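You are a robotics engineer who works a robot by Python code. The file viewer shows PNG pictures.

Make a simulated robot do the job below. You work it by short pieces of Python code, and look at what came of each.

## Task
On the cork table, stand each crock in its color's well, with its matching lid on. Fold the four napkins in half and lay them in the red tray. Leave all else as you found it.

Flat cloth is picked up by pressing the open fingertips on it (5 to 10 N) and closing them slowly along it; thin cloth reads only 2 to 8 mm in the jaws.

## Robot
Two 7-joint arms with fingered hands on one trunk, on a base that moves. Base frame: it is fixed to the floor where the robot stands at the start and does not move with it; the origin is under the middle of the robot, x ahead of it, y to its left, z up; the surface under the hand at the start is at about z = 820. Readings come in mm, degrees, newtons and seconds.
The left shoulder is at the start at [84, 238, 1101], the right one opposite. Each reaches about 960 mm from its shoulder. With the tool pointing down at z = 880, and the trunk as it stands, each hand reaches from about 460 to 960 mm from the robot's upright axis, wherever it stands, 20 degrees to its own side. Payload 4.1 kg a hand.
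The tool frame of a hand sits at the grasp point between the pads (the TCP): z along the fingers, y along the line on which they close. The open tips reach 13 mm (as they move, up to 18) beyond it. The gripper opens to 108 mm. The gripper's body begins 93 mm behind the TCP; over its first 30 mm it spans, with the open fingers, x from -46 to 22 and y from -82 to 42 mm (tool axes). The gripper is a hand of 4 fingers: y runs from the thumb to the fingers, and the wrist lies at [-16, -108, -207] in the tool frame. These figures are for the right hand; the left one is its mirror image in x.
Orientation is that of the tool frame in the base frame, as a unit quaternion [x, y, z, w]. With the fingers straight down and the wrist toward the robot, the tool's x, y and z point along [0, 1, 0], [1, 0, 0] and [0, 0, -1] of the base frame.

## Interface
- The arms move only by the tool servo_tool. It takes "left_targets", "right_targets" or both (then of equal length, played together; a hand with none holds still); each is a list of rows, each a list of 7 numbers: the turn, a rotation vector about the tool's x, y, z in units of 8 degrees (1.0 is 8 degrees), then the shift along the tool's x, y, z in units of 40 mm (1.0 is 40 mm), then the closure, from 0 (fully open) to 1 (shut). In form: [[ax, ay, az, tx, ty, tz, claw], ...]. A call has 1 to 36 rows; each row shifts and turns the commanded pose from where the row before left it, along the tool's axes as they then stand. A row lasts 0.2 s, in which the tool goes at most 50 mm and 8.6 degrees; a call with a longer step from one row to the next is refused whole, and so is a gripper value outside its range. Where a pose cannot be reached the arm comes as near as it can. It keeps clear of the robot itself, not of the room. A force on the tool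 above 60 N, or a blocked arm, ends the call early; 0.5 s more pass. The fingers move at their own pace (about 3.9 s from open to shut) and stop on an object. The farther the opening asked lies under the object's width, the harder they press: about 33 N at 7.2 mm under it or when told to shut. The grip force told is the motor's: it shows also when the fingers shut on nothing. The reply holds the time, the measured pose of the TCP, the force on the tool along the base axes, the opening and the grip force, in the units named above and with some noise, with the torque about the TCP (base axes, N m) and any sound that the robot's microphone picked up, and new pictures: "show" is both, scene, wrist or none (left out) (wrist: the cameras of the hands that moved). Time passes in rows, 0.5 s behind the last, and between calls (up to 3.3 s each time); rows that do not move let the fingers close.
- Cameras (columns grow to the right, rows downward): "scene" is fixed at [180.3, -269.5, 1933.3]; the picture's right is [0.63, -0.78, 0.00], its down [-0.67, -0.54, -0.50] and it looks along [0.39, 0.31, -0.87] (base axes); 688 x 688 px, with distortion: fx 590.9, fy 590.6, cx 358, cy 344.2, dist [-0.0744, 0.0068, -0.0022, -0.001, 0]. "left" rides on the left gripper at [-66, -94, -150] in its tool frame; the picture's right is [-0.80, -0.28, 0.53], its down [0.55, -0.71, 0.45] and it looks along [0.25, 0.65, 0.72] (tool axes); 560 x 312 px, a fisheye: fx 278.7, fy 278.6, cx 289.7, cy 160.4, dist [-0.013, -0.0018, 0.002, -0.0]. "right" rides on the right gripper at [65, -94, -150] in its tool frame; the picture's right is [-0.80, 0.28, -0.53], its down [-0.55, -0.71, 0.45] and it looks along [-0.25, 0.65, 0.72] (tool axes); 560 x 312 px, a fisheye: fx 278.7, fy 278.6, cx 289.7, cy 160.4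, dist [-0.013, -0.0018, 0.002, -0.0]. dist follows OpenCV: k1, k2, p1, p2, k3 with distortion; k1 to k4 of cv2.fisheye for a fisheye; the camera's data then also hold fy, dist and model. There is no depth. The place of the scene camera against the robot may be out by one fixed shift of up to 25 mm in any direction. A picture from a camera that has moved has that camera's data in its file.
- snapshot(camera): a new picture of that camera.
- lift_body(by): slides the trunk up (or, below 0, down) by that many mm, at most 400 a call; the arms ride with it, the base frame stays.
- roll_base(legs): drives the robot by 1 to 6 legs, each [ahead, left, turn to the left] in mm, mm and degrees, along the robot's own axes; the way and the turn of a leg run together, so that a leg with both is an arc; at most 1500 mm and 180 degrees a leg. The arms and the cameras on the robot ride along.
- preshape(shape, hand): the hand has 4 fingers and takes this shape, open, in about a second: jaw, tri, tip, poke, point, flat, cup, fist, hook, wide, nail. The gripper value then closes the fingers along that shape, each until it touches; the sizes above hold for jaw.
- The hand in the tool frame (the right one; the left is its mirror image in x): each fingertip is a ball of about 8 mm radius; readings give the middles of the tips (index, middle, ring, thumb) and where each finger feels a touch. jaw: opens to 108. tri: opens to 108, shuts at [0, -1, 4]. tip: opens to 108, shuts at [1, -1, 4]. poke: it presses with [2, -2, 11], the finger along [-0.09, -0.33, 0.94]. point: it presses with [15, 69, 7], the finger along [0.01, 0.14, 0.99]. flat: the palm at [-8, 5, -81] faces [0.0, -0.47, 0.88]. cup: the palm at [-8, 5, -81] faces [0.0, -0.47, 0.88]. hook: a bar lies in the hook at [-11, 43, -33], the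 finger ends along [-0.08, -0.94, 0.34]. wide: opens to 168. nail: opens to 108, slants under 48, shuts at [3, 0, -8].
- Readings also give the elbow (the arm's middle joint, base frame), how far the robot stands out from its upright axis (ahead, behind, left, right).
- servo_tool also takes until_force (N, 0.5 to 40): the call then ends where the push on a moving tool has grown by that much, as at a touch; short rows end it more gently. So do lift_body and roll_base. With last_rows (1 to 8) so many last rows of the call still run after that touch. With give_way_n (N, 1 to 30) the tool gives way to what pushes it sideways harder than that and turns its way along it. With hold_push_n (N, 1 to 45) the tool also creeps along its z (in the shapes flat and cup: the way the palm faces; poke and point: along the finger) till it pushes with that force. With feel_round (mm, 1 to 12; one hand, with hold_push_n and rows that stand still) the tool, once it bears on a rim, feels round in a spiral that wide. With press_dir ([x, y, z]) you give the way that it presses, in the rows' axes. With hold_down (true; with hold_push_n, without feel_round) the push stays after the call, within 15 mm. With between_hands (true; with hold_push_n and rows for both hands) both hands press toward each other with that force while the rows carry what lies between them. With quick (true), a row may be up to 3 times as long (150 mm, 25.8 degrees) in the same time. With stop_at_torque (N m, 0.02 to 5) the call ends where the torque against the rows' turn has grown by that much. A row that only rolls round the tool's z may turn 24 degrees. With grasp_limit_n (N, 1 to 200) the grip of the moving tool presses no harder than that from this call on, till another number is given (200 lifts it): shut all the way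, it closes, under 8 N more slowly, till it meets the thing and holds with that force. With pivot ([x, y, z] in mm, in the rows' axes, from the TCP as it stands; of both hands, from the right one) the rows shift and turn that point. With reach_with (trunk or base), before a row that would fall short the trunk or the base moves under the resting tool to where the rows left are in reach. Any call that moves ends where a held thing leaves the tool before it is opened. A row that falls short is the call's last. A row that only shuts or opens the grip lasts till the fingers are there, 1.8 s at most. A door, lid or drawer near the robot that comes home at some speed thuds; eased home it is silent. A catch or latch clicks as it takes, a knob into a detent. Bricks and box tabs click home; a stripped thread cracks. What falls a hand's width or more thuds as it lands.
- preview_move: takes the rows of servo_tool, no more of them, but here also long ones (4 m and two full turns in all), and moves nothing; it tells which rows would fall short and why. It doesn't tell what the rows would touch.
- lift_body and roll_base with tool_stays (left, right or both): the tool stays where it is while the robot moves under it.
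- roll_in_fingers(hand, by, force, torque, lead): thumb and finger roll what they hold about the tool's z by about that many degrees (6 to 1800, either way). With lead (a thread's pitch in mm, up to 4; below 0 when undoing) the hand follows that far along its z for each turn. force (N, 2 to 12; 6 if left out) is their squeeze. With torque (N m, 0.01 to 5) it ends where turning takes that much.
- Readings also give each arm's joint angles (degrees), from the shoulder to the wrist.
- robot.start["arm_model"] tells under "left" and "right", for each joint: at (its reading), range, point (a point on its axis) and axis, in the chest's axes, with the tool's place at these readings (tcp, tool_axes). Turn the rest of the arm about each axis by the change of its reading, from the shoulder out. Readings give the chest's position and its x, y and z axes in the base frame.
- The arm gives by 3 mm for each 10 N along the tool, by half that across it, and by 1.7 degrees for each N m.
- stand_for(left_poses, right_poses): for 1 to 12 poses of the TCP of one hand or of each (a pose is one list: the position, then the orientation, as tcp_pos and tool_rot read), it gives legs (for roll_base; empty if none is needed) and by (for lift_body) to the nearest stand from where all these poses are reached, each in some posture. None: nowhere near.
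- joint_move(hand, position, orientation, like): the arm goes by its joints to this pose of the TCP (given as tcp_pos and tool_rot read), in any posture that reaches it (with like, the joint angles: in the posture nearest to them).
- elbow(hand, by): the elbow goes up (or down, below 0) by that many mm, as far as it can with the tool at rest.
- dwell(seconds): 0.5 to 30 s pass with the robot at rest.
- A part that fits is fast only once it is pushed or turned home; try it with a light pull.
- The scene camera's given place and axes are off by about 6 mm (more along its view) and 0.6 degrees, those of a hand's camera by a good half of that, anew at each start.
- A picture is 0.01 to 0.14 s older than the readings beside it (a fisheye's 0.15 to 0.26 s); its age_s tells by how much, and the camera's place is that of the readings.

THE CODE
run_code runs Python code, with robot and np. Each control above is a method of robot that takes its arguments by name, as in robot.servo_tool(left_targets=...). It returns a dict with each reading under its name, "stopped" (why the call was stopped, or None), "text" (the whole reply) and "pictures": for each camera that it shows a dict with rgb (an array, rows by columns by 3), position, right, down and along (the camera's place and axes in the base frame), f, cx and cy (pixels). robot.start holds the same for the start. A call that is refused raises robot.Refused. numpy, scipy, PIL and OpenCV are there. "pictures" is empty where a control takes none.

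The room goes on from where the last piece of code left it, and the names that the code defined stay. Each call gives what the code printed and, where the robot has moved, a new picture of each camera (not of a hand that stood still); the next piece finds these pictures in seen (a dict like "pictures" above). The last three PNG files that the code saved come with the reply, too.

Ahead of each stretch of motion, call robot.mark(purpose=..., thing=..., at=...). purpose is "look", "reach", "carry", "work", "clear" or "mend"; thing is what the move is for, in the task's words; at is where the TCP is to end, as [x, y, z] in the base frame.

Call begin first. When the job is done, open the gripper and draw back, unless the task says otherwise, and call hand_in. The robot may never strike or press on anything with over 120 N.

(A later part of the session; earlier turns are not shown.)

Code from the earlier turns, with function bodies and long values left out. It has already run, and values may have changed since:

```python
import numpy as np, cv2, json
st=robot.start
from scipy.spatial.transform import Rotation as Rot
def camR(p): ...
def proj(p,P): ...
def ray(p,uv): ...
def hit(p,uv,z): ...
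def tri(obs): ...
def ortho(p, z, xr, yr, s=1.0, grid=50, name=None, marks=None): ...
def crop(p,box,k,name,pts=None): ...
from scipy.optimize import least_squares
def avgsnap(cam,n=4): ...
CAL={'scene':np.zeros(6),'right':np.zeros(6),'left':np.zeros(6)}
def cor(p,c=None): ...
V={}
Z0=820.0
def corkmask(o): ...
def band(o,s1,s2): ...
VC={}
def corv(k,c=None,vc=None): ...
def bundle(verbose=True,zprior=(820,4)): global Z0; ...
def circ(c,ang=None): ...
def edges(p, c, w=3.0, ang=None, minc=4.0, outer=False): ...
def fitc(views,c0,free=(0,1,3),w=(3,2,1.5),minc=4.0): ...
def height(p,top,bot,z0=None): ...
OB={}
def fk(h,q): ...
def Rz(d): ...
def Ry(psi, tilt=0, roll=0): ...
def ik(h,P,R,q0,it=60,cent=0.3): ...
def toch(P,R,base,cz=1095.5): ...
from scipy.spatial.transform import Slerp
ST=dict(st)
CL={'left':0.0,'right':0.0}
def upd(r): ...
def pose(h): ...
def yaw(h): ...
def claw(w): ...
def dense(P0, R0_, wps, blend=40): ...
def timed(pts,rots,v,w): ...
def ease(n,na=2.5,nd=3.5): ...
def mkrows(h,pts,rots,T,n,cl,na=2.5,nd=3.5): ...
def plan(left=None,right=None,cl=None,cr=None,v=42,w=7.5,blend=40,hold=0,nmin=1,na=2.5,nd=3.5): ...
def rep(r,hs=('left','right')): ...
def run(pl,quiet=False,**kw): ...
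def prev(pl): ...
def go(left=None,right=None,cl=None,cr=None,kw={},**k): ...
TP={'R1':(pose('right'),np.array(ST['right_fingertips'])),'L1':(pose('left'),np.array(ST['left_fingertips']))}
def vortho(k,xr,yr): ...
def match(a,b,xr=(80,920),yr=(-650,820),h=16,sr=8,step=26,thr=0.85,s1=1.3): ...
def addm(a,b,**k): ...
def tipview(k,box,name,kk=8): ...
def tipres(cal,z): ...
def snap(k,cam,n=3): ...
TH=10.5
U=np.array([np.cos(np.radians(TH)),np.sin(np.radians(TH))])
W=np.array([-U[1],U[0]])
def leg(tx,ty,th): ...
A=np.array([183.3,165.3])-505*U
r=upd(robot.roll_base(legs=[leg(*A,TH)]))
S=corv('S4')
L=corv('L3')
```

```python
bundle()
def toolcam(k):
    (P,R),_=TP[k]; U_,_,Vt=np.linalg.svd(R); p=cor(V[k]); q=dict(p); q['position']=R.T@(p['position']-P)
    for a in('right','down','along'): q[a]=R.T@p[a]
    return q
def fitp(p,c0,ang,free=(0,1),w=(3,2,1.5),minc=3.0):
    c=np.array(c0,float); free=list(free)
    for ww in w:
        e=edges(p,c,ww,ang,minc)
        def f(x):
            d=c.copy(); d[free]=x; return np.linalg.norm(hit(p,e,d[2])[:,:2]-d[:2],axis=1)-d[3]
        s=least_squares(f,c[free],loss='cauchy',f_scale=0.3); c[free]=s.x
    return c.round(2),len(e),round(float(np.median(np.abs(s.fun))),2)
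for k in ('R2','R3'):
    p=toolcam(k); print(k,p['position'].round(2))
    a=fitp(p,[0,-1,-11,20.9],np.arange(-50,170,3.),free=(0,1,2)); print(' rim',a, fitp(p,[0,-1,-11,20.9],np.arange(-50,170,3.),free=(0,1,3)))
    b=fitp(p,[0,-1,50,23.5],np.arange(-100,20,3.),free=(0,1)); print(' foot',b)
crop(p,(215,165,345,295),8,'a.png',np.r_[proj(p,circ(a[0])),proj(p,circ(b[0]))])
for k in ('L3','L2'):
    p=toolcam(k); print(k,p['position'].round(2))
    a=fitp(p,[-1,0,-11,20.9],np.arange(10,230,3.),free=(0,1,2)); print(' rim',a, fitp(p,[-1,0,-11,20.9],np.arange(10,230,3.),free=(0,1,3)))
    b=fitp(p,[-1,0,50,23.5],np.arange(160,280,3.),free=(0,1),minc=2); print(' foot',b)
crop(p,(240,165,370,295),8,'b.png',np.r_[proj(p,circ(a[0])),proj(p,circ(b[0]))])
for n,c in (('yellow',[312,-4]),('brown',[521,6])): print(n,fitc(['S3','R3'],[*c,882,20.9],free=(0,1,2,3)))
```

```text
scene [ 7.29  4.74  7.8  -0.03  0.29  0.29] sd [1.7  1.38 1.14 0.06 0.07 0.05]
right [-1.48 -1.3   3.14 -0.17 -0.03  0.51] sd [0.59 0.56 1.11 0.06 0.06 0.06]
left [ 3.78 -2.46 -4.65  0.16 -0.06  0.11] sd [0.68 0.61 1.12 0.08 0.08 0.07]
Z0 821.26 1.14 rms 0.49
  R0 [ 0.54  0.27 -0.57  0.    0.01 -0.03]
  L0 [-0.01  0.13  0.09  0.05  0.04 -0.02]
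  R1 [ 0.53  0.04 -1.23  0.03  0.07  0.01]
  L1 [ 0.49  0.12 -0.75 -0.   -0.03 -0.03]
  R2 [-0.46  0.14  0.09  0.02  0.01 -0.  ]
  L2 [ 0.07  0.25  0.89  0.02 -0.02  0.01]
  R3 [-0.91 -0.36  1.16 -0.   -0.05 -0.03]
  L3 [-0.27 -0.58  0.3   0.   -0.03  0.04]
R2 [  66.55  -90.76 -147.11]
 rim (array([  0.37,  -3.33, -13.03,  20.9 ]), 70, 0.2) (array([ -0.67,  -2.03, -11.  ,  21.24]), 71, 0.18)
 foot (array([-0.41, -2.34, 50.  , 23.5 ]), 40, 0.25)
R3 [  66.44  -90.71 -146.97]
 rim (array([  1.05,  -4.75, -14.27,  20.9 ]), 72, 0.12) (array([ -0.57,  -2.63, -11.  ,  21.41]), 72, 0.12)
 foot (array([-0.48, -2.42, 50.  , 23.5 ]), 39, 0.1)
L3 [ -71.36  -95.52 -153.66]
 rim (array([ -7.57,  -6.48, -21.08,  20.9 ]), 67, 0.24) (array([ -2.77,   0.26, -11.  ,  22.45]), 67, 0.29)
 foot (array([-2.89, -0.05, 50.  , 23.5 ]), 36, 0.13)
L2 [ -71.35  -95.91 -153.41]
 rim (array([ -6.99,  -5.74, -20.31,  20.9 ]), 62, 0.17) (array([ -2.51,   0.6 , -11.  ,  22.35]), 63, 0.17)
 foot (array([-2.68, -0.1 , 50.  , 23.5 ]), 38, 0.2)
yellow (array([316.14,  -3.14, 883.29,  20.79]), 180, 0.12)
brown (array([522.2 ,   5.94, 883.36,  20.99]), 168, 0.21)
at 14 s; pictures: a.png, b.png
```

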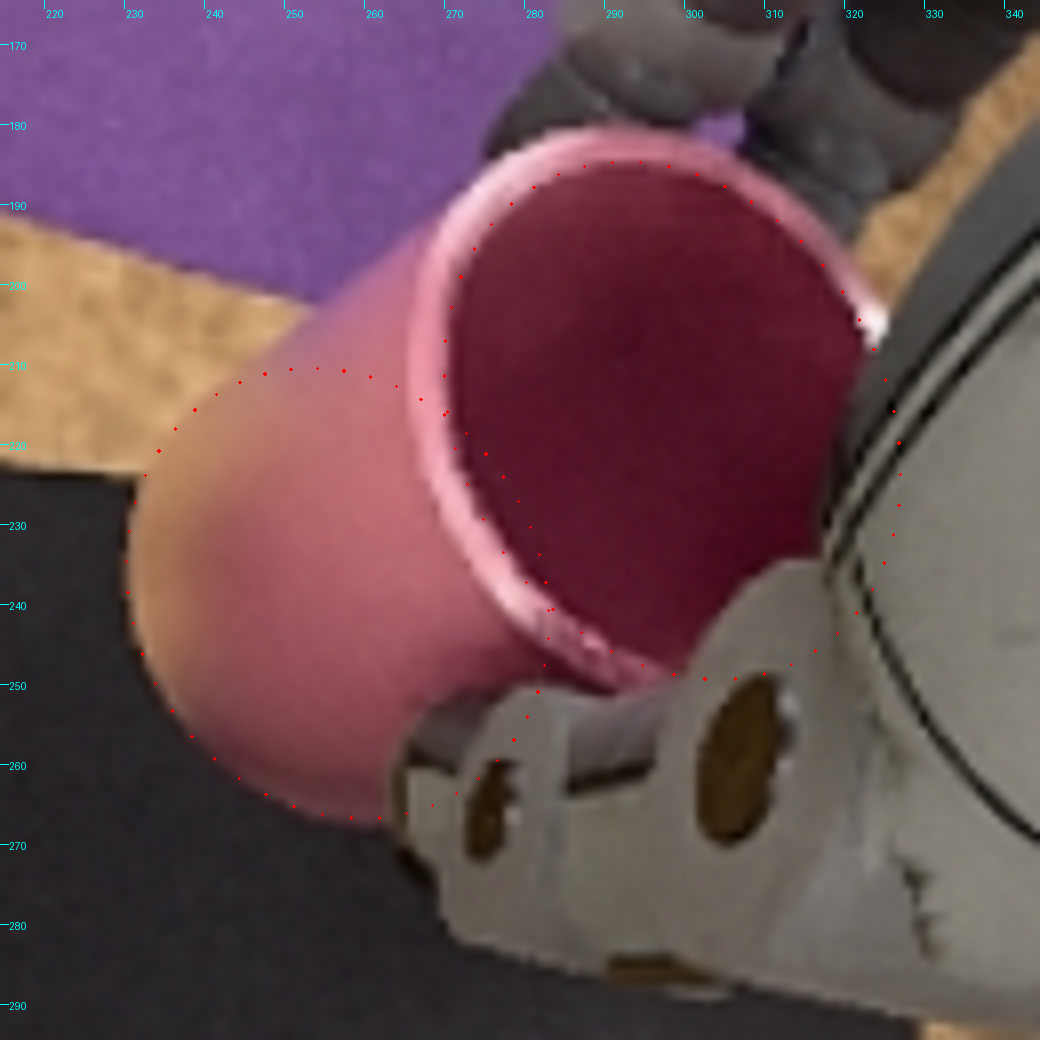

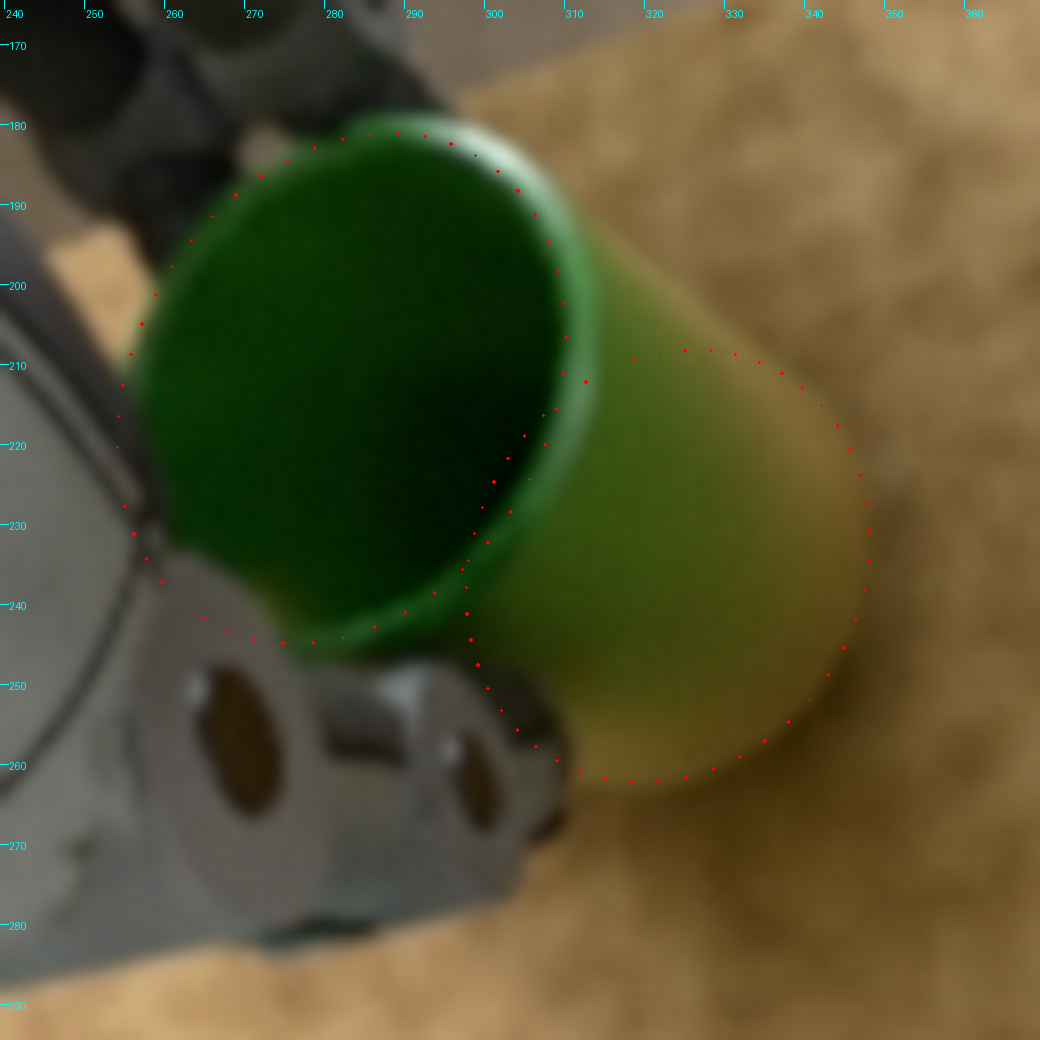

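```python
WELL={}
for n in ('pink','brown','yellow','green','blue'):
    c=OB['w_'+n]; WELL[n]=fitc(['S4'],[c[0]+2,c[1],847,25.1],w=(4,2,1.5))[0]; print(n,WELL[n])
def chk(h,P,R,q0=None):
    b=ST['robot x, y, heading']; cp=np.array(ST['chest position']); Rc=np.array(ST['chest axes']).T
    q,n,mg,pts=ik(h,Rc.T@(np.array(P)-cp),Rc.T@R,ST[h+'_joint angles'] if q0 is None else q0); return q.round(),round(n,1),round(mg),(Rc@pts[3]+cp).round()
w=WELL['pink']
for psi in (0,10,25,40): print(psi,chk('right',[w[0],w[1],880],Ry(psi)))
w=WELL['green']
for psi in (20,10,-5,-20): print(psi,chk('left',[w[0],w[1],880],Ry(psi)))
w=WELL['pink']; Rp=Ry(20); off=Rp@np.array([-0.2,-2.2,0])
robot.mark(purpose='carry',thing='pink crock to the pink well',at=[float(w[0]),float(w[1]),875])
r=go(right=[([w[0]+15,w[1]-40,985],None),([w[0]-off[0],w[1]-off[1],928],Rp)],blend=70)
```

```text
pink [161.99 314.07 847.    24.69]
brown [175.56 239.44 847.    24.75]
yellow [188.99 164.79 847.    24.82]
green [202.57  90.1  847.    24.83]
blue [216.01  15.54 847.    24.82]
0 (array([ 102.,    6., -103.,   87., -115.,   74.,  -58.]), np.float64(0.0), 29, array([ 151.,   52., 1288.]))
10 (array([ 101.,    8., -102.,   90., -120.,   70.,  -64.]), np.float64(0.0), 31, array([ 160.,   35., 1288.]))
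25 (array([  98.,   13., -100.,   95., -126.,   64.,  -76.]), np.float64(0.0), 36, array([ 175.,    3., 1279.]))
40 (array([  94.,   18.,  -96.,   97., -130.,   57.,  -93.]), np.float64(0.0), 34, array([ 189.,  -35., 1259.]))
20 (array([ 80.,  20., -98., 117.,  40., -95., 129.]), np.float64(0.0), 20, array([ 100.,  400., 1169.]))
10 (array([ 73.,  22., -93., 118.,  32., -94., 115.]), np.float64(0.0), 21, array([  84.,  426., 1131.]))
-5 (array([ 62.,  24., -84., 119.,  24., -89.,  91.]), np.float64(0.0), 25, array([  50.,  453., 1071.]))
-20 (array([ 54.,  26., -76., 120.,  23., -82.,  70.]), np.float64(0.0), 24, array([  21.,  468., 1034.]))
t 18.1 stopped: None
  right [163.9 315.3 928.8] yaw 19.8 z [-0.001 -0.002 -1.   ] F [0.3, -0.1, -1.8] T [0.26, -0.08, 0.28] w 38.4 g 15.1 
     q [76.9, 15.1, -69.9, 99.2, -139.7, 92.2, -95.0] elb [182.0, -52.0, 1156.0] tips [[10.1, 25.4, 4.9], [-10.3, 25.7, 4.6], [-26.9, -4.8, -70.5], [-3.4, -30.0, 2.2]]
   left_touch : [[-8.8, 23.1, 3.8], [5.9, 21.6, 4.3], None, [0.6, -23.9, 3.5]]
   right_touch : [[7.1, 22.0, 5.0], [-7.7, 21.4, 3.4], None, [-1.4, -25.1, 3.3]]
   right joints allow a turn about the tool's z of : [290.0, -60.0]
at 18 s; pictures: scene, right
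```

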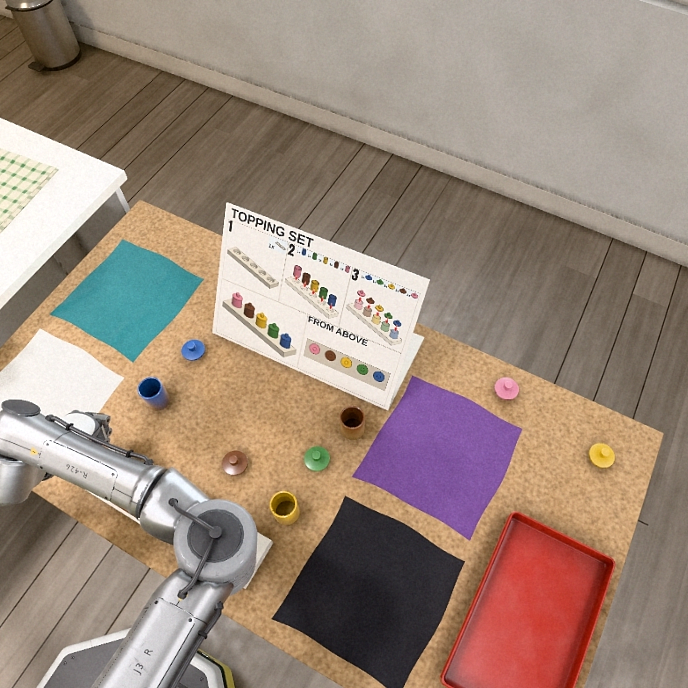

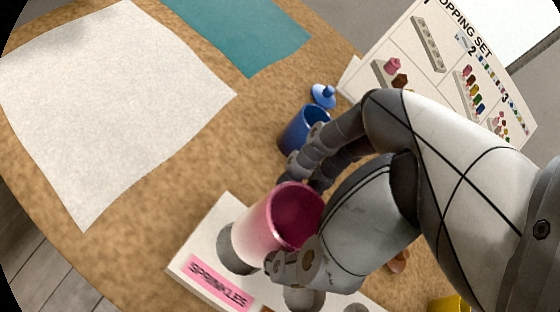

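```python
snap('R4','right',4)
addm('S4','R4',h=13,thr=0.75,s1=1.5,step=20)
bundle()
crop(corv('R4'),(160,180,340,312),7,'a.png')
crop(corv('S4'),(65,435,185,535),10,'b.png')
```

```text
S4 R4 44 mean [-1.73 -0.06] sd [0.61 0.73]
scene [ 9.76  4.61  6.87 -0.05  0.21  0.25] sd [1.42 1.07 1.02 0.04 0.06 0.04]
right [-0.83 -1.25  4.79 -0.16 -0.09  0.48] sd [0.55 0.5  0.98 0.05 0.05 0.05]
left [ 3.64 -2.14 -4.04  0.14 -0.05  0.07] sd [0.63 0.59 1.06 0.08 0.07 0.07]
Z0 819.92 1.01 rms 0.49
  R0 [ 0.19  0.28 -0.25 -0.01  0.01 -0.03]
  L0 [ 0.05 -0.08 -0.    0.03  0.03 -0.01]
  R1 [ 0.7   0.06 -1.16  0.01  0.06  0.03]
  L1 [ 0.53  0.13 -0.67 -0.   -0.04 -0.03]
  R2 [-0.31  0.24 -0.01 -0.01 -0.    0.01]
  L2 [ 0.17  0.21  0.73  0.01 -0.02  0.01]
  R3 [-1.51 -0.37  1.41 -0.03 -0.06 -0.02]
  L3 [-0.85 -0.36  0.36  0.01  0.    0.04]
  R4 [ 1.01 -0.08 -0.4   0.04  0.04 -0.04]
at 18 s; pictures: a.png, b.png
```

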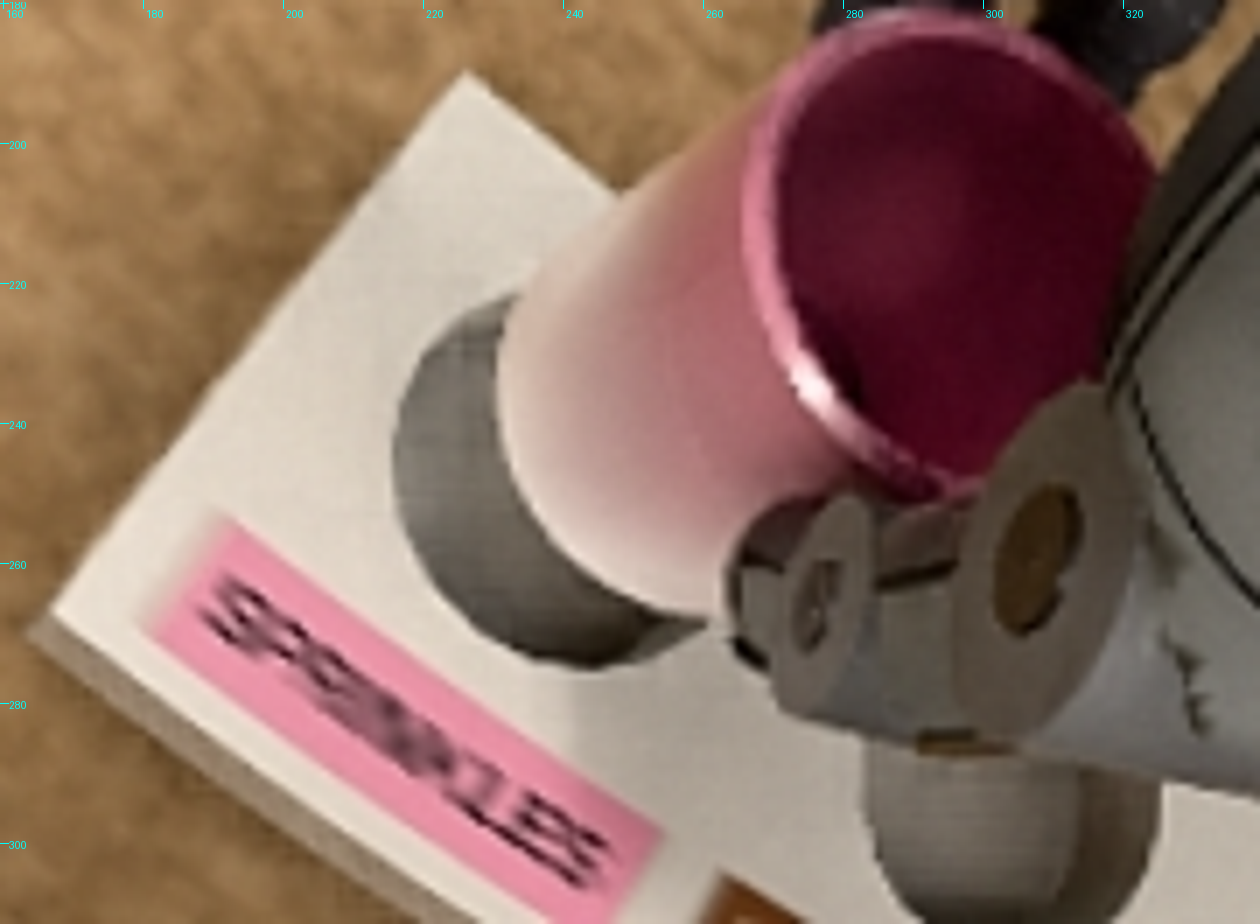

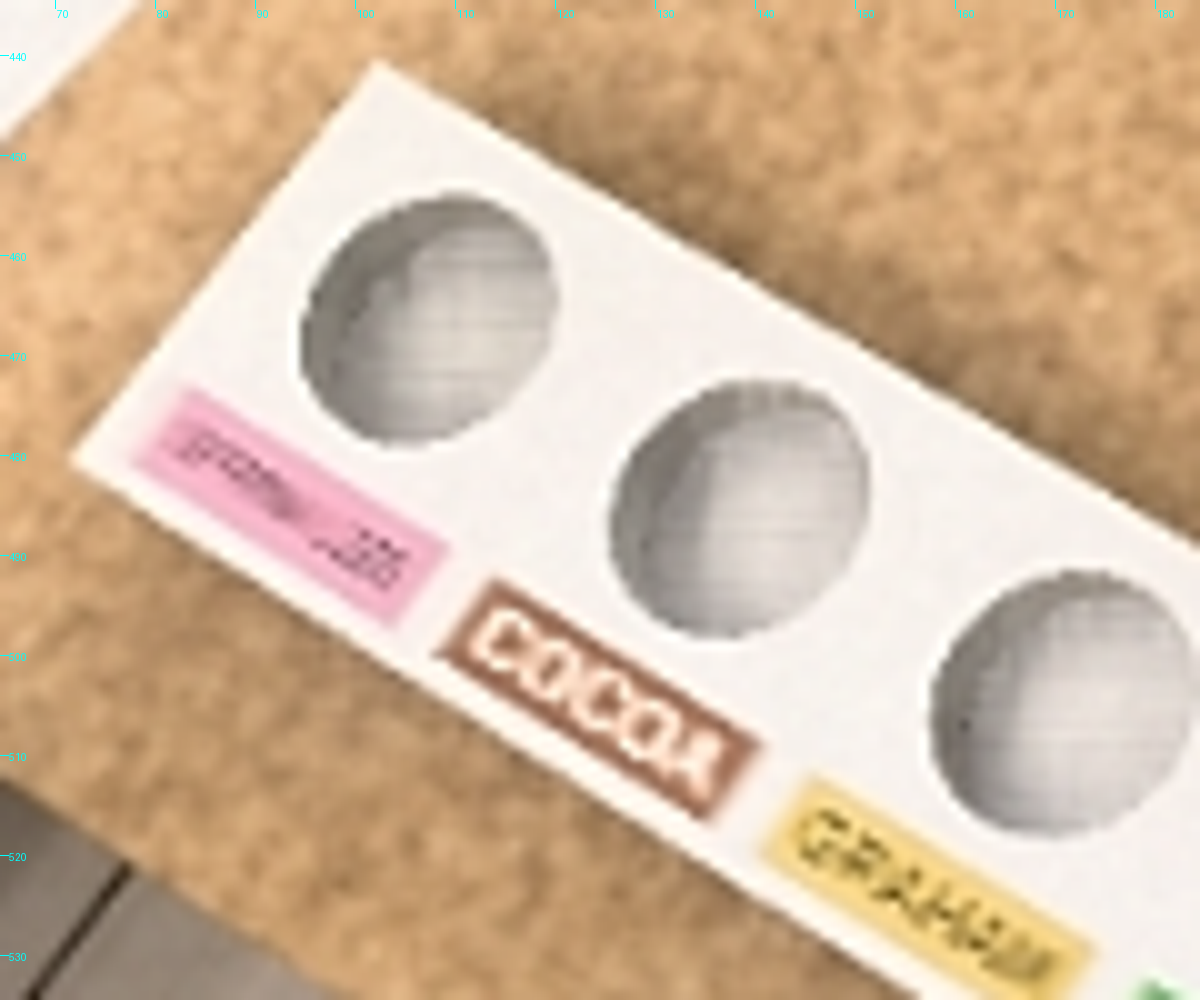

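```python
for a,b in (((102.1,440.3),(226.2,189.3)),((71.2,480.3),(166.5,266.3)),((109.5,489.2),(254.5,298.5))):
    print(tri([(corv('S4'),a),(corv('R4'),b)]))
wp=fitc(['S4',('R4',np.arange(30,230,3.))],[162,314,845,24.8],free=(0,1,2,3)); print('well',wp)
print('brown',fitc(['S4',('R4',np.arange(100,280,3.))],[175.5,239.4,845,24.8],free=(0,1,2,3)))
p=toolcam('R4')
foot=fitp(p,[0,-2,50.5,23.5],np.arange(-100,10,3.),free=(0,1)); print('foot',foot, 'rim',fitp(p,[0,-2,-11.5,21],np.arange(-50,170,3.),free=(0,1,3)))
(P,R),_=TP['R4']
print('TCP',P,'foot by camera',(P+R@foot[0][:3]).round(2),'view corr',VC['R4'].round(2))
wz=wp[0][2]
print('well by this camera alone',fitp(cor(V['R4']),[162,314,wz,24.8],np.arange(30,230,3.),free=(0,1,3)))
```

```text
(array([189.43368734, 361.44971491, 848.40092413]), [array([0. , 0.1]), array([ 0. , -0.2])])
(array([ 99.20110407, 345.04295631, 848.53376797]), [array([ 0. , -0.1]), array([-0.1,  0.1])])
(array([134.95238713, 274.30126671, 848.96945097]), [array([-0. ,  0.1]), array([ 0.1, -0.2])])
well (array([161.61, 312.8 , 847.36,  24.76]), 148, 0.19)
brown (array([175.29, 238.03, 847.47,  24.8 ]), 114, 0.2)
foot (array([-1.5 , -1.55, 50.5 , 23.5 ]), 36, 0.09) rim (array([ -0.91,  -2.37, -11.5 ,  21.17]), 66, 0.18)
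TCP [163.9 315.3 928.8] foot by camera [162.89 313.28 878.3 ] view corr [ 1.01 -0.08 -0.4   0.04  0.04 -0.04]
well by this camera alone (array([161.31, 312.48, 847.36,  25.13]), 58, 0.11)
at 18 s; pictures: none, as the robot has not moved
```

```python
def lowrows(h,xy,zs,R=None,nxy=3,cl=None):
    # rows through the heights zs; the sideways correction (and turn) is done in the first nxy rows
    P0,R0_=pose(h); R=R0_ if R is None else R; sl=Slerp([0,1],Rot.from_matrix([R0_,R])); rows=[]; Pp,Rp_=P0,Rot.from_matrix(R0_)
    for i,zz in enumerate(zs):
        f=min(1,(i+1)/nxy); Pn=np.r_[P0[:2]+(np.array(xy)-P0[:2])*f,zz]; Rn=sl(f)
        rows.append([float(x) for x in np.r_[np.degrees((Rp_.inv()*Rn).as_rotvec())/8,Rp_.inv().apply(Pn-Pp)/40,CL[h] if cl is None else cl]]); Pp,Rp_=Pn,Rn
    return {h+'_targets':rows}
def zsteps(z0,segs):
    zs=[]; z=z0
    for zt,st_ in segs:
        n=int(np.ceil(abs(z-zt)/st_-1e-6))
        if n>0: zs+=list(np.linspace(z,zt,n+1)[1:]); z=zt
    return zs
P,R=pose('right')
pl=lowrows('right',P[:2]+[-1.4,-0.7],zsteps(P[2],[(903,5),(894,3),(884,5),(869,2)]))
r=run(pl,until_force=6)
```

```text
t 22.2 stopped: stopped in row 18 (right hand): the force on the tool changed by as much as was asked; the commanded pose now lies on the row's line, as far along as the tool got
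  right [162.4 314.7 877.7] yaw 19.8 z [ 0.  0. -1.] F [-0.4, -0.6, 1.1] T [0.27, -0.12, 0.17] w 39.3 g 15.3 
     q [73.2, 13.9, -73.7, 97.2, -144.1, 88.8, -93.9] elb [175.0, -53.0, 1127.0] tips [[10.2, 26.4, 3.9], [-10.3, 25.7, 4.6], [-26.9, -4.8, -70.5], [-3.4, -30.0, 2.2]]
   left_touch : [[-8.5, 22.5, 3.7], [5.5, 21.3, 4.0], None, [1.5, -22.8, 3.6]]
   right_touch : [[7.6, 21.2, 4.0], [-7.6, 21.2, 4.7], None, [-2.1, -25.5, 3.2]]
   right joints allow a turn about the tool's z of : [290.0, -60.0]
   stopped in row 18 (right hand) : the force on the tool changed by as much as was asked; the commanded pose now lies on the row's line, as far along as the tool got
at 22 s; pictures: scene, right
```

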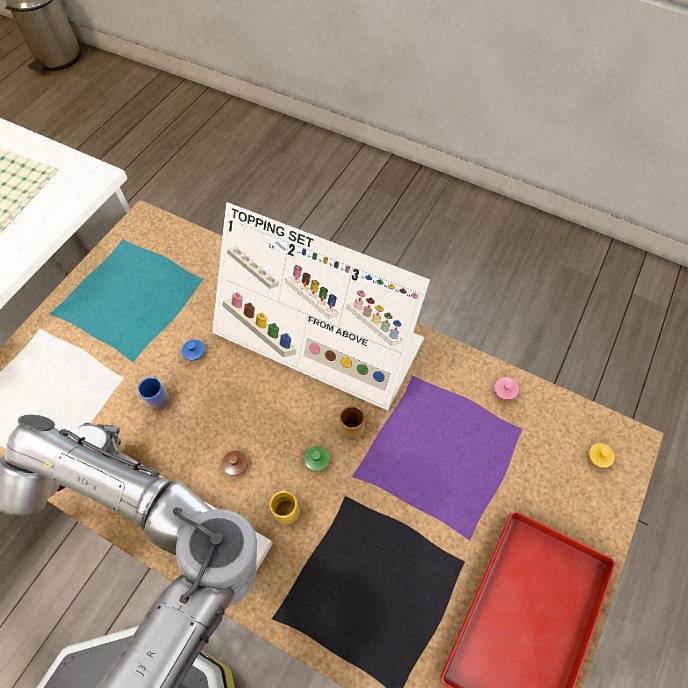

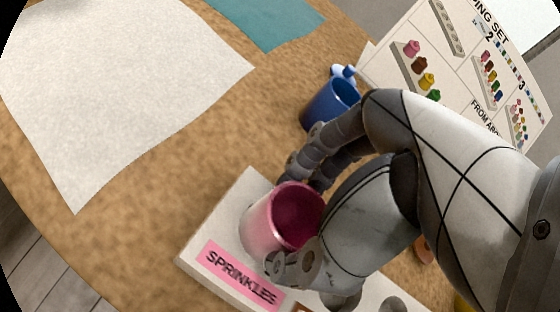

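```python
snap('R5','right',3)
print('floor of brown well',fitc([('R4',np.arange(-120,-60,2.))],[175.3,238,827,24.8],free=(2,),w=(4,2),minc=1.5))
print('floor of blue/green well', [fitc([('S4',np.arange(40,130,3.))],[WELL[n][0]-0.3,WELL[n][1]-1.3,827,24.8],free=(2,),w=(2,1.5),minc=1.5) for n in('pink','brown')])
crop(corv('R5'),(200,165,340,305),7,'a.png')
ZR=848.0
for n in WELL:
    WELL[n]=fitc(['S4'],[WELL[n][0],WELL[n][1]-1,ZR,24.8])[0]; print(n,WELL[n])
CR={'brown':fitc(['S3','R3','R0'],[522,6,882,20.9],free=(0,1,2,3))[0],'yellow':fitc(['S3','R3'],[316,-3,882,20.9],free=(0,1,2,3))[0],'blue':fitc(['S4'],[321,358,882,20.9])[0]}
print(CR)
for psi in (10,-5,-20): print(psi,chk('right',[*CR['brown'][:2],870],Ry(psi)))
```

```text
floor of brown well (array([175.3 , 238.  , 828.23,  24.8 ]), 15, 0.11)
floor of blue/green well [(array([161.69, 312.77, 826.52,  24.8 ]), 29, 0.53), (array([175.26, 238.14, 826.3 ,  24.8 ]), 27, 0.48)]
pink [161.66 312.45 848.    24.7 ]
brown [175.33 237.81 848.    24.75]
yellow [188.84 163.15 848.    24.82]
green [202.51  88.44 848.    24.84]
blue [216.04  13.9  848.    24.82]
{'brown': array([522.9 ,   5.09, 882.11,  20.95]), 'yellow': array([316.43,  -4.17, 882.33,  20.82]), 'blue': array([321.59, 355.3 , 882.  ,  20.89])}
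10 (array([  79.,   44.,  -94.,   55., -102.,   37., -138.]), np.float64(0.0), 34, array([ 192., -227., 1216.]))
-5 (array([  81.,   41.,  -95.,   56., -112.,   47., -117.]), np.float64(0.0), 52, array([ 196., -207., 1222.]))
-20 (array([  82.,   37.,  -96.,   53., -114.,   56., -101.]), np.float64(0.0), 50, array([ 200., -180., 1223.]))
at 22 s; pictures: a.png
```

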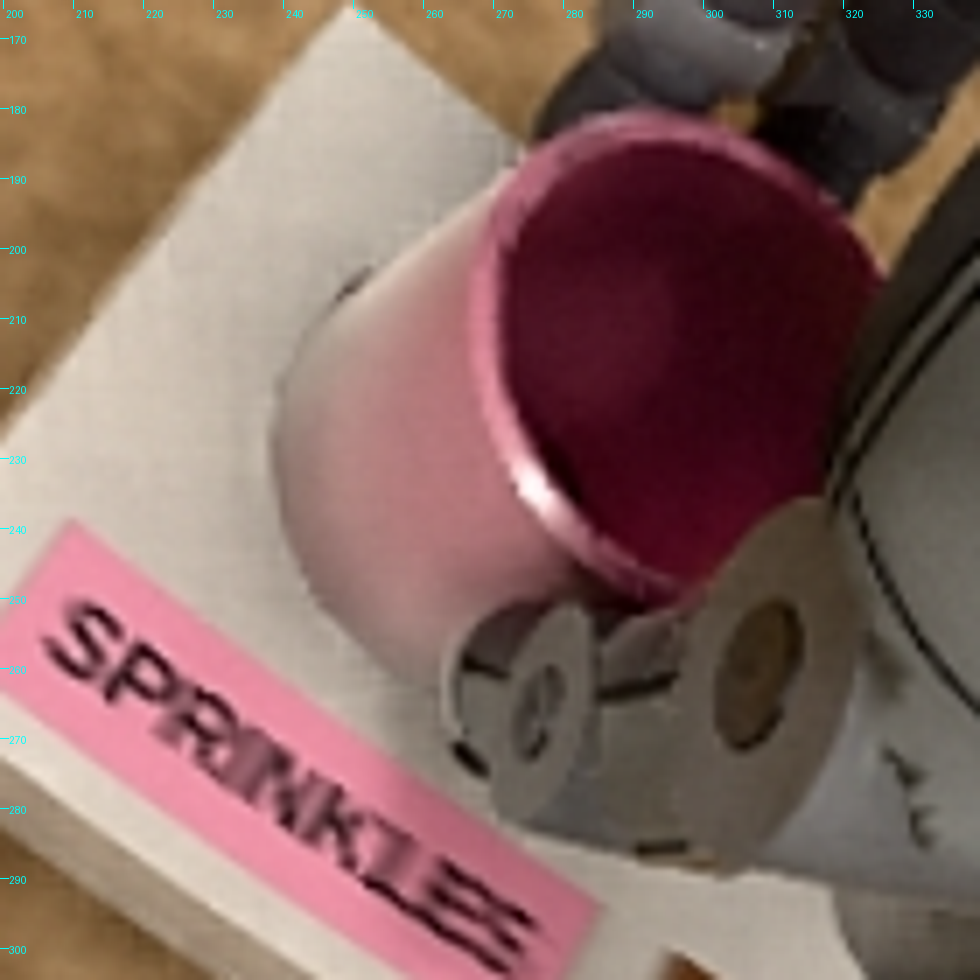

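```python
def rows1(h,wp,c=None,v=42,w=7.5,blend=40,na=2.5,nd=3.5,start=None,nmin=1):
    pts,rots=dense(*(pose(h) if start is None else start),wp,blend); T=timed(pts,rots,v,w); n=nmin
    while ease(n,na,nd)[-1]<T[-1]: n+=1
    return mkrows(h,pts,rots,T,n,CL[h] if c is None else c,na,nd)
def still(c,n=1): return [[0.,0.,0.,0.,0.,0.,float(c)] for _ in range(n)]
def both(L=None,R=None):
    n=max(len(x) for x in (L,R) if x); out={}
    for k,x in (('left_targets',L),('right_targets',R)):
        if x: out[k]=x+still(x[-1][6],n-len(x))
    return out
def do(pl,**kw):
    t=robot.preview_move(**pl)['text']
    if not t.startswith('every row'): print(t); raise RuntimeError('not in reach')
    return run(pl,**kw)
def rep(r,hs=('left','right')):
    print('t',r.get('time_s'),'stopped:',r.get('stopped'))
    for h in hs:
        P,R=pose(h); print(' ',h,P,'yaw %.1f'%yaw(h),'z',R[:,2].round(3),'F',ST[h+'_ft_force'],'w',ST[h+'_width'],'g',ST[h+'_grasp_force'],'\n     q',ST[h+'_joint angles'],'elb',ST[h+'_elbow'],'\n     tips',ST[h+'_fingertips'],'touch',r.get(h+'_touch'),'mean',r.get(h+'_mean force'))
    for k in r:
        if k not in st and k!='pictures' and not any(s in k for s in('_touch','mean force','joints allow','stopped in row')): print('  ',k,':',r[k])
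robot.mark(purpose='clear',thing='pink crock',at=[162,315,935])
run(both(R=still(claw(66))),quiet=True); print(ST['right_width'])
P,R=pose('right'); b=CR['brown']; w=WELL['green']; Rg=Ry(-5); off=Rg@np.array([-2.0,0,0])
Rr=rows1('right',[([P[0],P[1],950],R),([b[0]-8,b[1],950],Ry(0))],c=claw(70),blend=45)
Ll=still(CL['left'],3)+rows1('left',[([200,150,985],None),([w[0]-off[0],w[1]-off[1],925],Rg)],blend=60)
robot.mark(purpose='carry',thing='green crock to the green well (left); right hand on to the brown crock',at=[float(w[0]),float(w[1]),878])
print(len(Rr),len(Ll)); r=do(both(Ll,Rr))
```

```text
65.9
16 23
t 29.6 stopped: None
  left [204.3  90.3 922.9] yaw -4.8 z [-0.003  0.    -1.   ] F [-1.6, -0.4, -0.2] w 38.8 g 14.4 
     q [56.2, 20.9, -71.7, 122.0, 23.7, -99.5, 81.7] elb [36.0, 437.0, 1036.0] 
     tips [[-10.0, 27.6, 4.9], [9.1, 25.6, 3.6], [26.7, -5.3, -71.1], [2.7, -28.6, 3.5]] touch [[-8.9, 23.3, 4.9], [6.2, 21.4, 3.7], None, [0.7, -22.9, 3.3]] mean None
  right [515.5   5.6 949.7] yaw 0.2 z [ 0.006  0.006 -1.   ] F [0.1, -0.1, -1.3] w 69.5 g 0.1 
     q [71.0, 46.3, -61.9, 66.9, -126.0, 64.1, -129.8] elb [180.0, -260.0, 1192.0] 
     tips [[8.8, 41.7, 4.6], [-9.7, 41.6, 4.2], [-26.9, -7.4, -60.6], [-4.3, -42.9, 2.8]] touch None mean None
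at 30 s; pictures: scene, right, left
```

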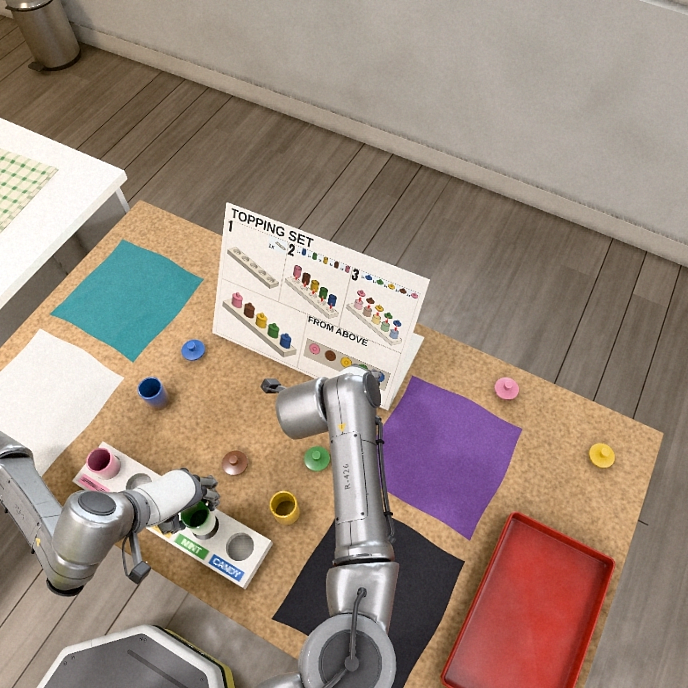

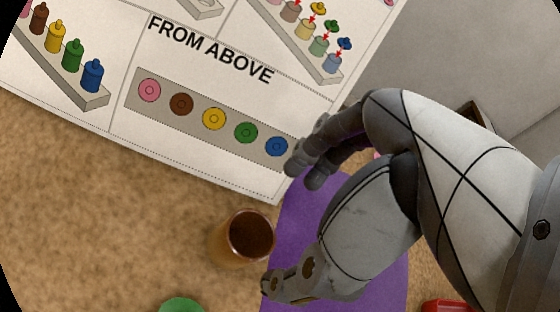

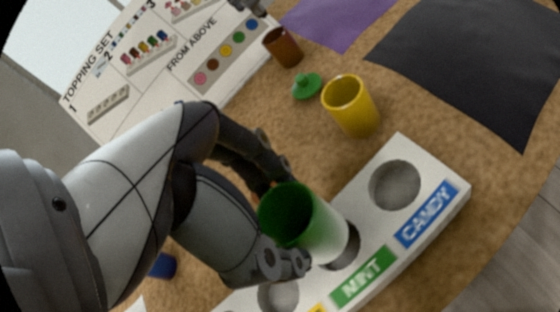

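```python
def camT(p):
    R=camR(p).T; U_,_,Vt=np.linalg.svd(R); return np.array(p['position']),U_@Vt
MT={}
for h in ('left','right'):
    ks=[k for k in TP if V[k]['cam']==h]
    ts=[TP[k][0][1].T@(camT(V[k])[0]-TP[k][0][0]) for k in ks]; rs=Rot.from_matrix([TP[k][0][1].T@camT(V[k])[1] for k in ks])
    MT[h]=(np.mean(ts,0),rs.mean().as_matrix()); print(h,np.round(ts,2).tolist(),np.degrees((rs*rs.mean().inv()).magnitude()).round(2))
def tcp_of(p):
    c,Rc=camT(p); t,Rm=MT[p['cam']]; R=Rc@Rm.T; return c-R@t,R
def snap(k,cam,n=3):
    V[k]=avgsnap(cam,n)
    if cam!='scene':
        TP[k]=(tcp_of(V[k]),np.array(ST[cam+'_fingertips']))
        d=TP[k][0][0]-pose(cam)[0]
        if np.abs(d).max()>0.3: print('settled by',d.round(1))
        ST[cam+'_tcp_pos']=list(TP[k][0][0].round(2)); ST[cam+'_tool_rot']=list(Rot.from_matrix(TP[k][0][1]).as_quat())
snap('S6','scene'); snap('L6','left',4); snap('R6','right')
addm('S4','L6',h=13,thr=0.75,s1=1.6,step=20); addm('S3','R6')
bundle(False); print(CAL,Z0,VC['L6'].round(2),VC['R6'].round(2))
print('green well',fitc(['S4'],WELL['green']),fitp(cor(V['L6']),WELL['green'],np.arange(150,310,3.),free=(0,1,3),minc=2), fitp(cor(V['L6']),WELL['green'],np.arange(150,310,3.),free=(0,1),minc=2))
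print('blue well',fitc(['S4'],WELL['blue']),fitp(cor(V['L6']),WELL['blue'],None,free=(0,1,3),minc=2),fitc(['S4','L6'],WELL['blue'],free=(0,1,2,3)))
p=toolcam('L6'); (P,R),_=TP['L6']
foot=fitp(p,[-2.5,0,50.5,23.7],np.arange(170,280,3.),free=(0,1),minc=2); rim=fitp(p,[-2.5,0,-11.5,21.5],np.arange(10,230,3.),free=(0,1,3))
print('foot',foot,(P+R@foot[0][:3]).round(2),'rim',rim,(P+R@rim[0][:3]).round(2))
print('pink crock in well',fitc(['S6'],[161.6,312.5,889,20.9]),WELL['pink'])
print('brown',fitp(cor(V['R6']),CR['brown'],None,free=(0,1,3)))
print('yellow outer',fitc([('R3',np.arange(-100,100,3.))],[316.4,-4.2,882,23.7],free=(3,),w=(1.5,1)),fitc([('L6',np.arange(-120,40,3.))],[316.4,-4.2,882,23.7],free=(3,),w=(1.5,1)))
crop(corv('L6'),(250,140,430,290),7,'a.png',np.r_[proj(p,circ(foot[0])),proj(cor(V['L6']),circ(WELL['green']))])
```

```text
left [[-65.79, -93.64, -150.99], [-65.83, -93.55, -150.99], [-65.83, -93.18, -151.23]] [0.05 0.06 0.1 ]
right [[65.44, -93.3, -149.47], [65.44, -93.3, -149.57], [65.32, -93.25, -149.43], [65.14, -93.44, -149.32], [65.28, -93.41, -149.4]] [0.05 0.06 0.05 0.05 0.06]
S4 L6 43 mean [0.07 0.42] sd [0.35 0.38]
S3 R6 28 mean [-0.35  0.37] sd [0.24 0.36]
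{'scene': array([ 8.60045404,  4.66675554,  6.78288713, -0.04122649,  0.25462108,  0.25566411]), 'right': array([-0.91266248, -1.18892029,  4.76469991, -0.15482157, -0.08551781,  0.50129436]), 'left': array([ 3.71934722, -2.5791691 , -4.00461164,  0.07952599, -0.05475342,  0.1097369 ])} 819.9159368393184 [ 0.11 -0.43  0.23  0.04  0.04  0.01] [ 0.35 -0.49 -0.22  0.04 -0.   -0.02]
green well (array([202.41,  88.77, 848.  ,  24.83]), 90, 0.11) (array([201.17,  88.92, 848.  ,  24.53]), 53, 0.1) (array([201.47,  89.18, 848.  ,  24.84]), 53, 0.1)
blue well (array([215.91,  14.23, 848.  ,  24.82]), 90, 0.2) (array([214.84,  14.46, 848.  ,  24.76]), 90, 0.09) (array([215.67,  14.31, 846.61,  24.89]), 180, 0.2)
foot (array([-1.91, -0.57, 50.5 , 23.7 ]), 37, 0.1) [203.37  88.54 872.48] rim (array([ -4.17,   0.13, -11.5 ,  22.53]), 63, 0.44) [204.11  86.22 934.48]
pink crock in well (array([160.98, 313.76, 889.  ,  20.79]), 90, 0.23) [161.66 312.45 848.    24.7 ]
brown (array([522.02,   5.65, 882.11,  21.2 ]), 90, 0.2)
yellow outer (array([316.4,  -4.2, 882. ,  24. ]), 67, 0.3) (array([316.4,  -4.2, 882. ,  24.1]), 54, 0.5)
at 30 s; pictures: a.png
```

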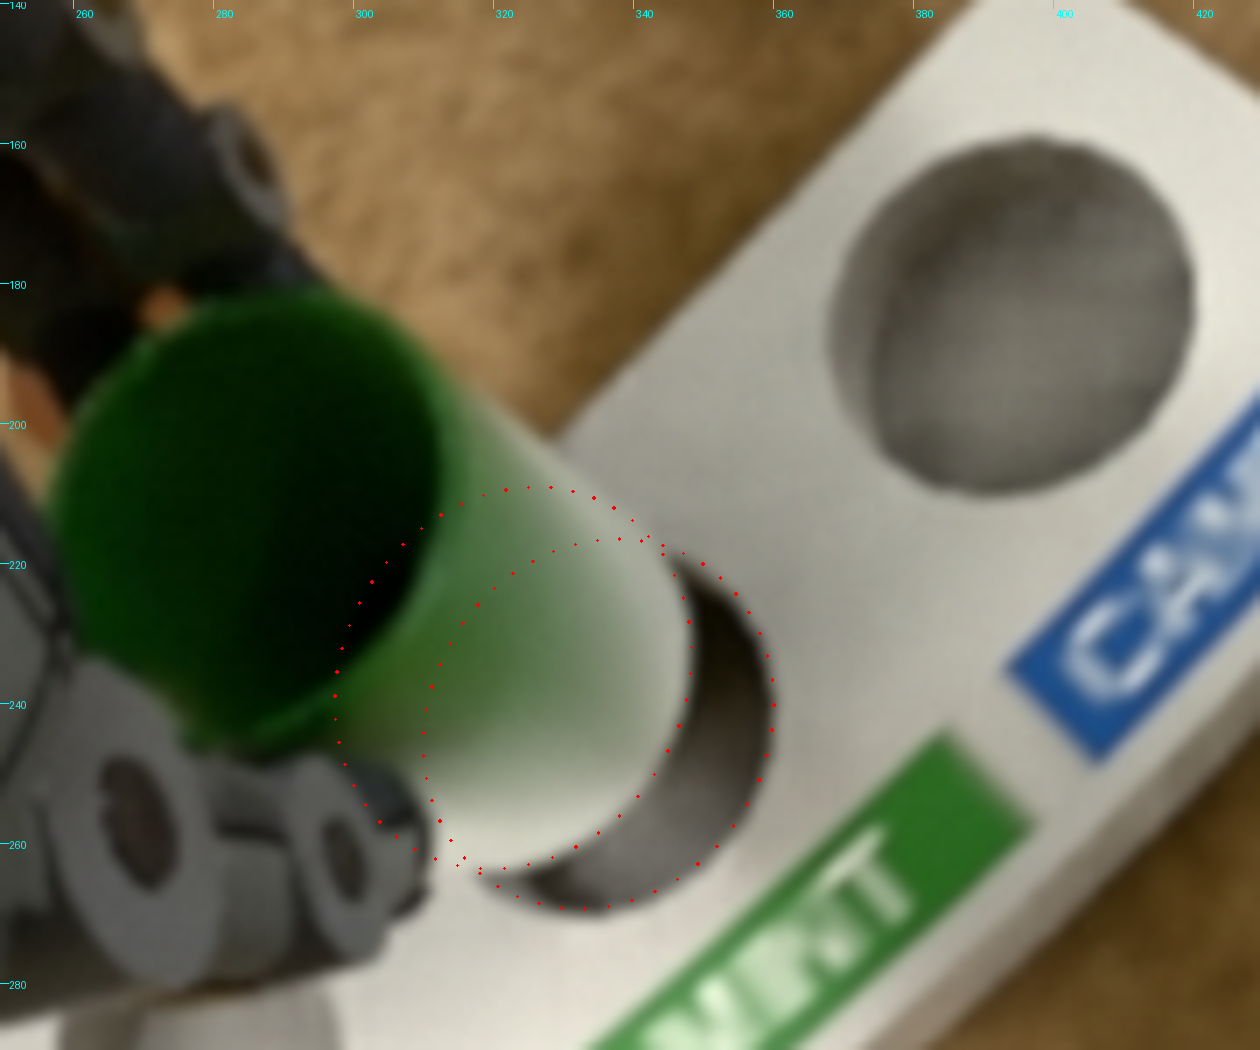

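```python
P,R=pose('left')
robot.mark(purpose='carry',thing='green crock into the green well',at=[202.8,91.6,878])
pl=lowrows('left',P[:2]+[-1.5,1.3],zsteps(P[2],[(903,5),(894,3),(884,5),(872,2)]),R=Ry(yaw('left')))
r=run(pl,until_force=6)
```

```text
t 33.0 stopped: stopped in row 14 (left hand): the force on the tool changed by as much as was asked; the commanded pose now lies on the row's line, as far along as the tool got
  left [202.7  91.8 879.1] yaw -4.8 z [ 0.002  0.007 -1.   ] F [-1.0, 1.4, 1.4] w 38.4 g 14.7 
     q [53.1, 21.2, -75.9, 118.9, 18.7, -95.0, 82.1] elb [21.0, 441.0, 1018.0] 
     tips [[-10.0, 27.6, 4.9], [9.6, 25.6, 3.6], [26.7, -5.3, -71.1], [2.7, -28.6, 3.5]] touch [[-9.5, 22.9, 4.5], [6.8, 20.9, 3.9], None, [0.4, -23.3, 3.3]] mean None
at 33 s; pictures: scene, left
```

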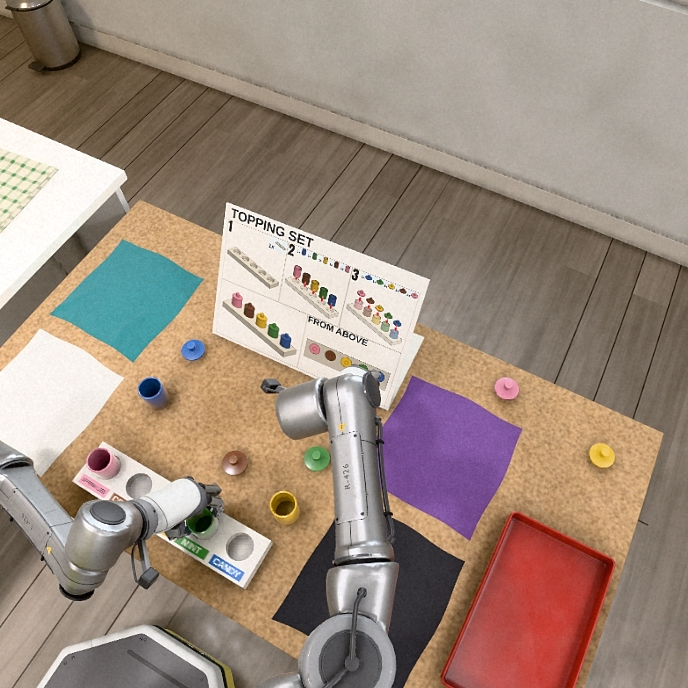

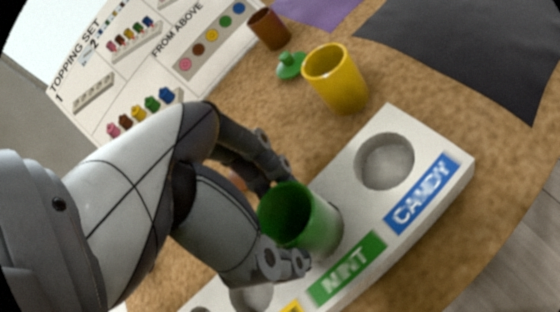

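```python
robot.mark(purpose='clear',thing='green crock',at=[203,92,935])
run(both(L=still(claw(66))),quiet=True); print(ST['left_width'])
P,R=pose('left'); b=np.array([321.4,355.8])
Ll=rows1('left',[([P[0],P[1],950],Ry(-4.8)),([b[0],b[1],950],Ry(10)),([b[0],b[1],871],Ry(10))],c=claw(68),blend=40,nd=5)
Rr=still(CL['right'],len(Ll)-9)+rows1('right',[([522.2,5.6,915],Ry(0)),([522.2,5.6,871],Ry(0))],c=claw(68),v=20,blend=20)
robot.mark(purpose='reach',thing='blue crock (left hand) and brown crock (right hand)',at=[321,356,871])
print(len(Ll),len(Rr)); r=do(both(Ll,Rr))
snap('S7','scene'); print('green in well',fitc(['S7'],[202.4,88.8,889,20.9]),WELL['green'])
for h,k in(('left','L7'),('right','R7')):
    snap(k,h); print(h,fitp(toolcam(k),[0,0,-11.5,21.2],np.arange(10,230,3.) if h=='left' else np.arange(-50,170,3.),free=(0,1,3),w=(4,2,1.5)))
```

```text
65.5
14 12
t 38.4 stopped: None
  left [322.1 355.4 870.1] yaw 9.8 z [-0.003 -0.003 -1.   ] F [-2.4, 1.2, 0.3] w 67.8 g 0.0 
     q [46.6, 43.4, -59.0, 106.7, 27.7, -75.7, 68.7] elb [-49.0, 575.0, 1053.0] 
     tips [[-8.8, 40.9, 5.5], [10.6, 42.6, 3.7], [26.4, -8.2, -60.4], [3.6, -42.2, 3.7]] touch None mean None
  right [522.6   5.5 871.1] yaw 0.2 z [-0.004 -0.001 -1.   ] F [0.8, 0.8, -2.1] w 68.6 g 0.1 
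     q [66.8, 41.6, -63.9, 59.6, -128.7, 56.9, -130.4] elb [179.0, -241.0, 1154.0] 
     tips [[8.8, 41.7, 4.6], [-10.3, 40.7, 3.9], [-26.9, -7.4, -60.6], [-5.0, -42.3, 3.4]] touch None mean None
green in well (array([201.87,  89.1 , 889.  ,  20.94]), 86, 0.29) [202.51  88.44 848.    24.84]
left (array([ -0.22,   1.  , -11.5 ,  22.37]), 65, 0.16)
right (array([ -1.14,   0.12, -11.5 ,  21.24]), 72, 0.1)
at 38 s; pictures: scene, right, left
```

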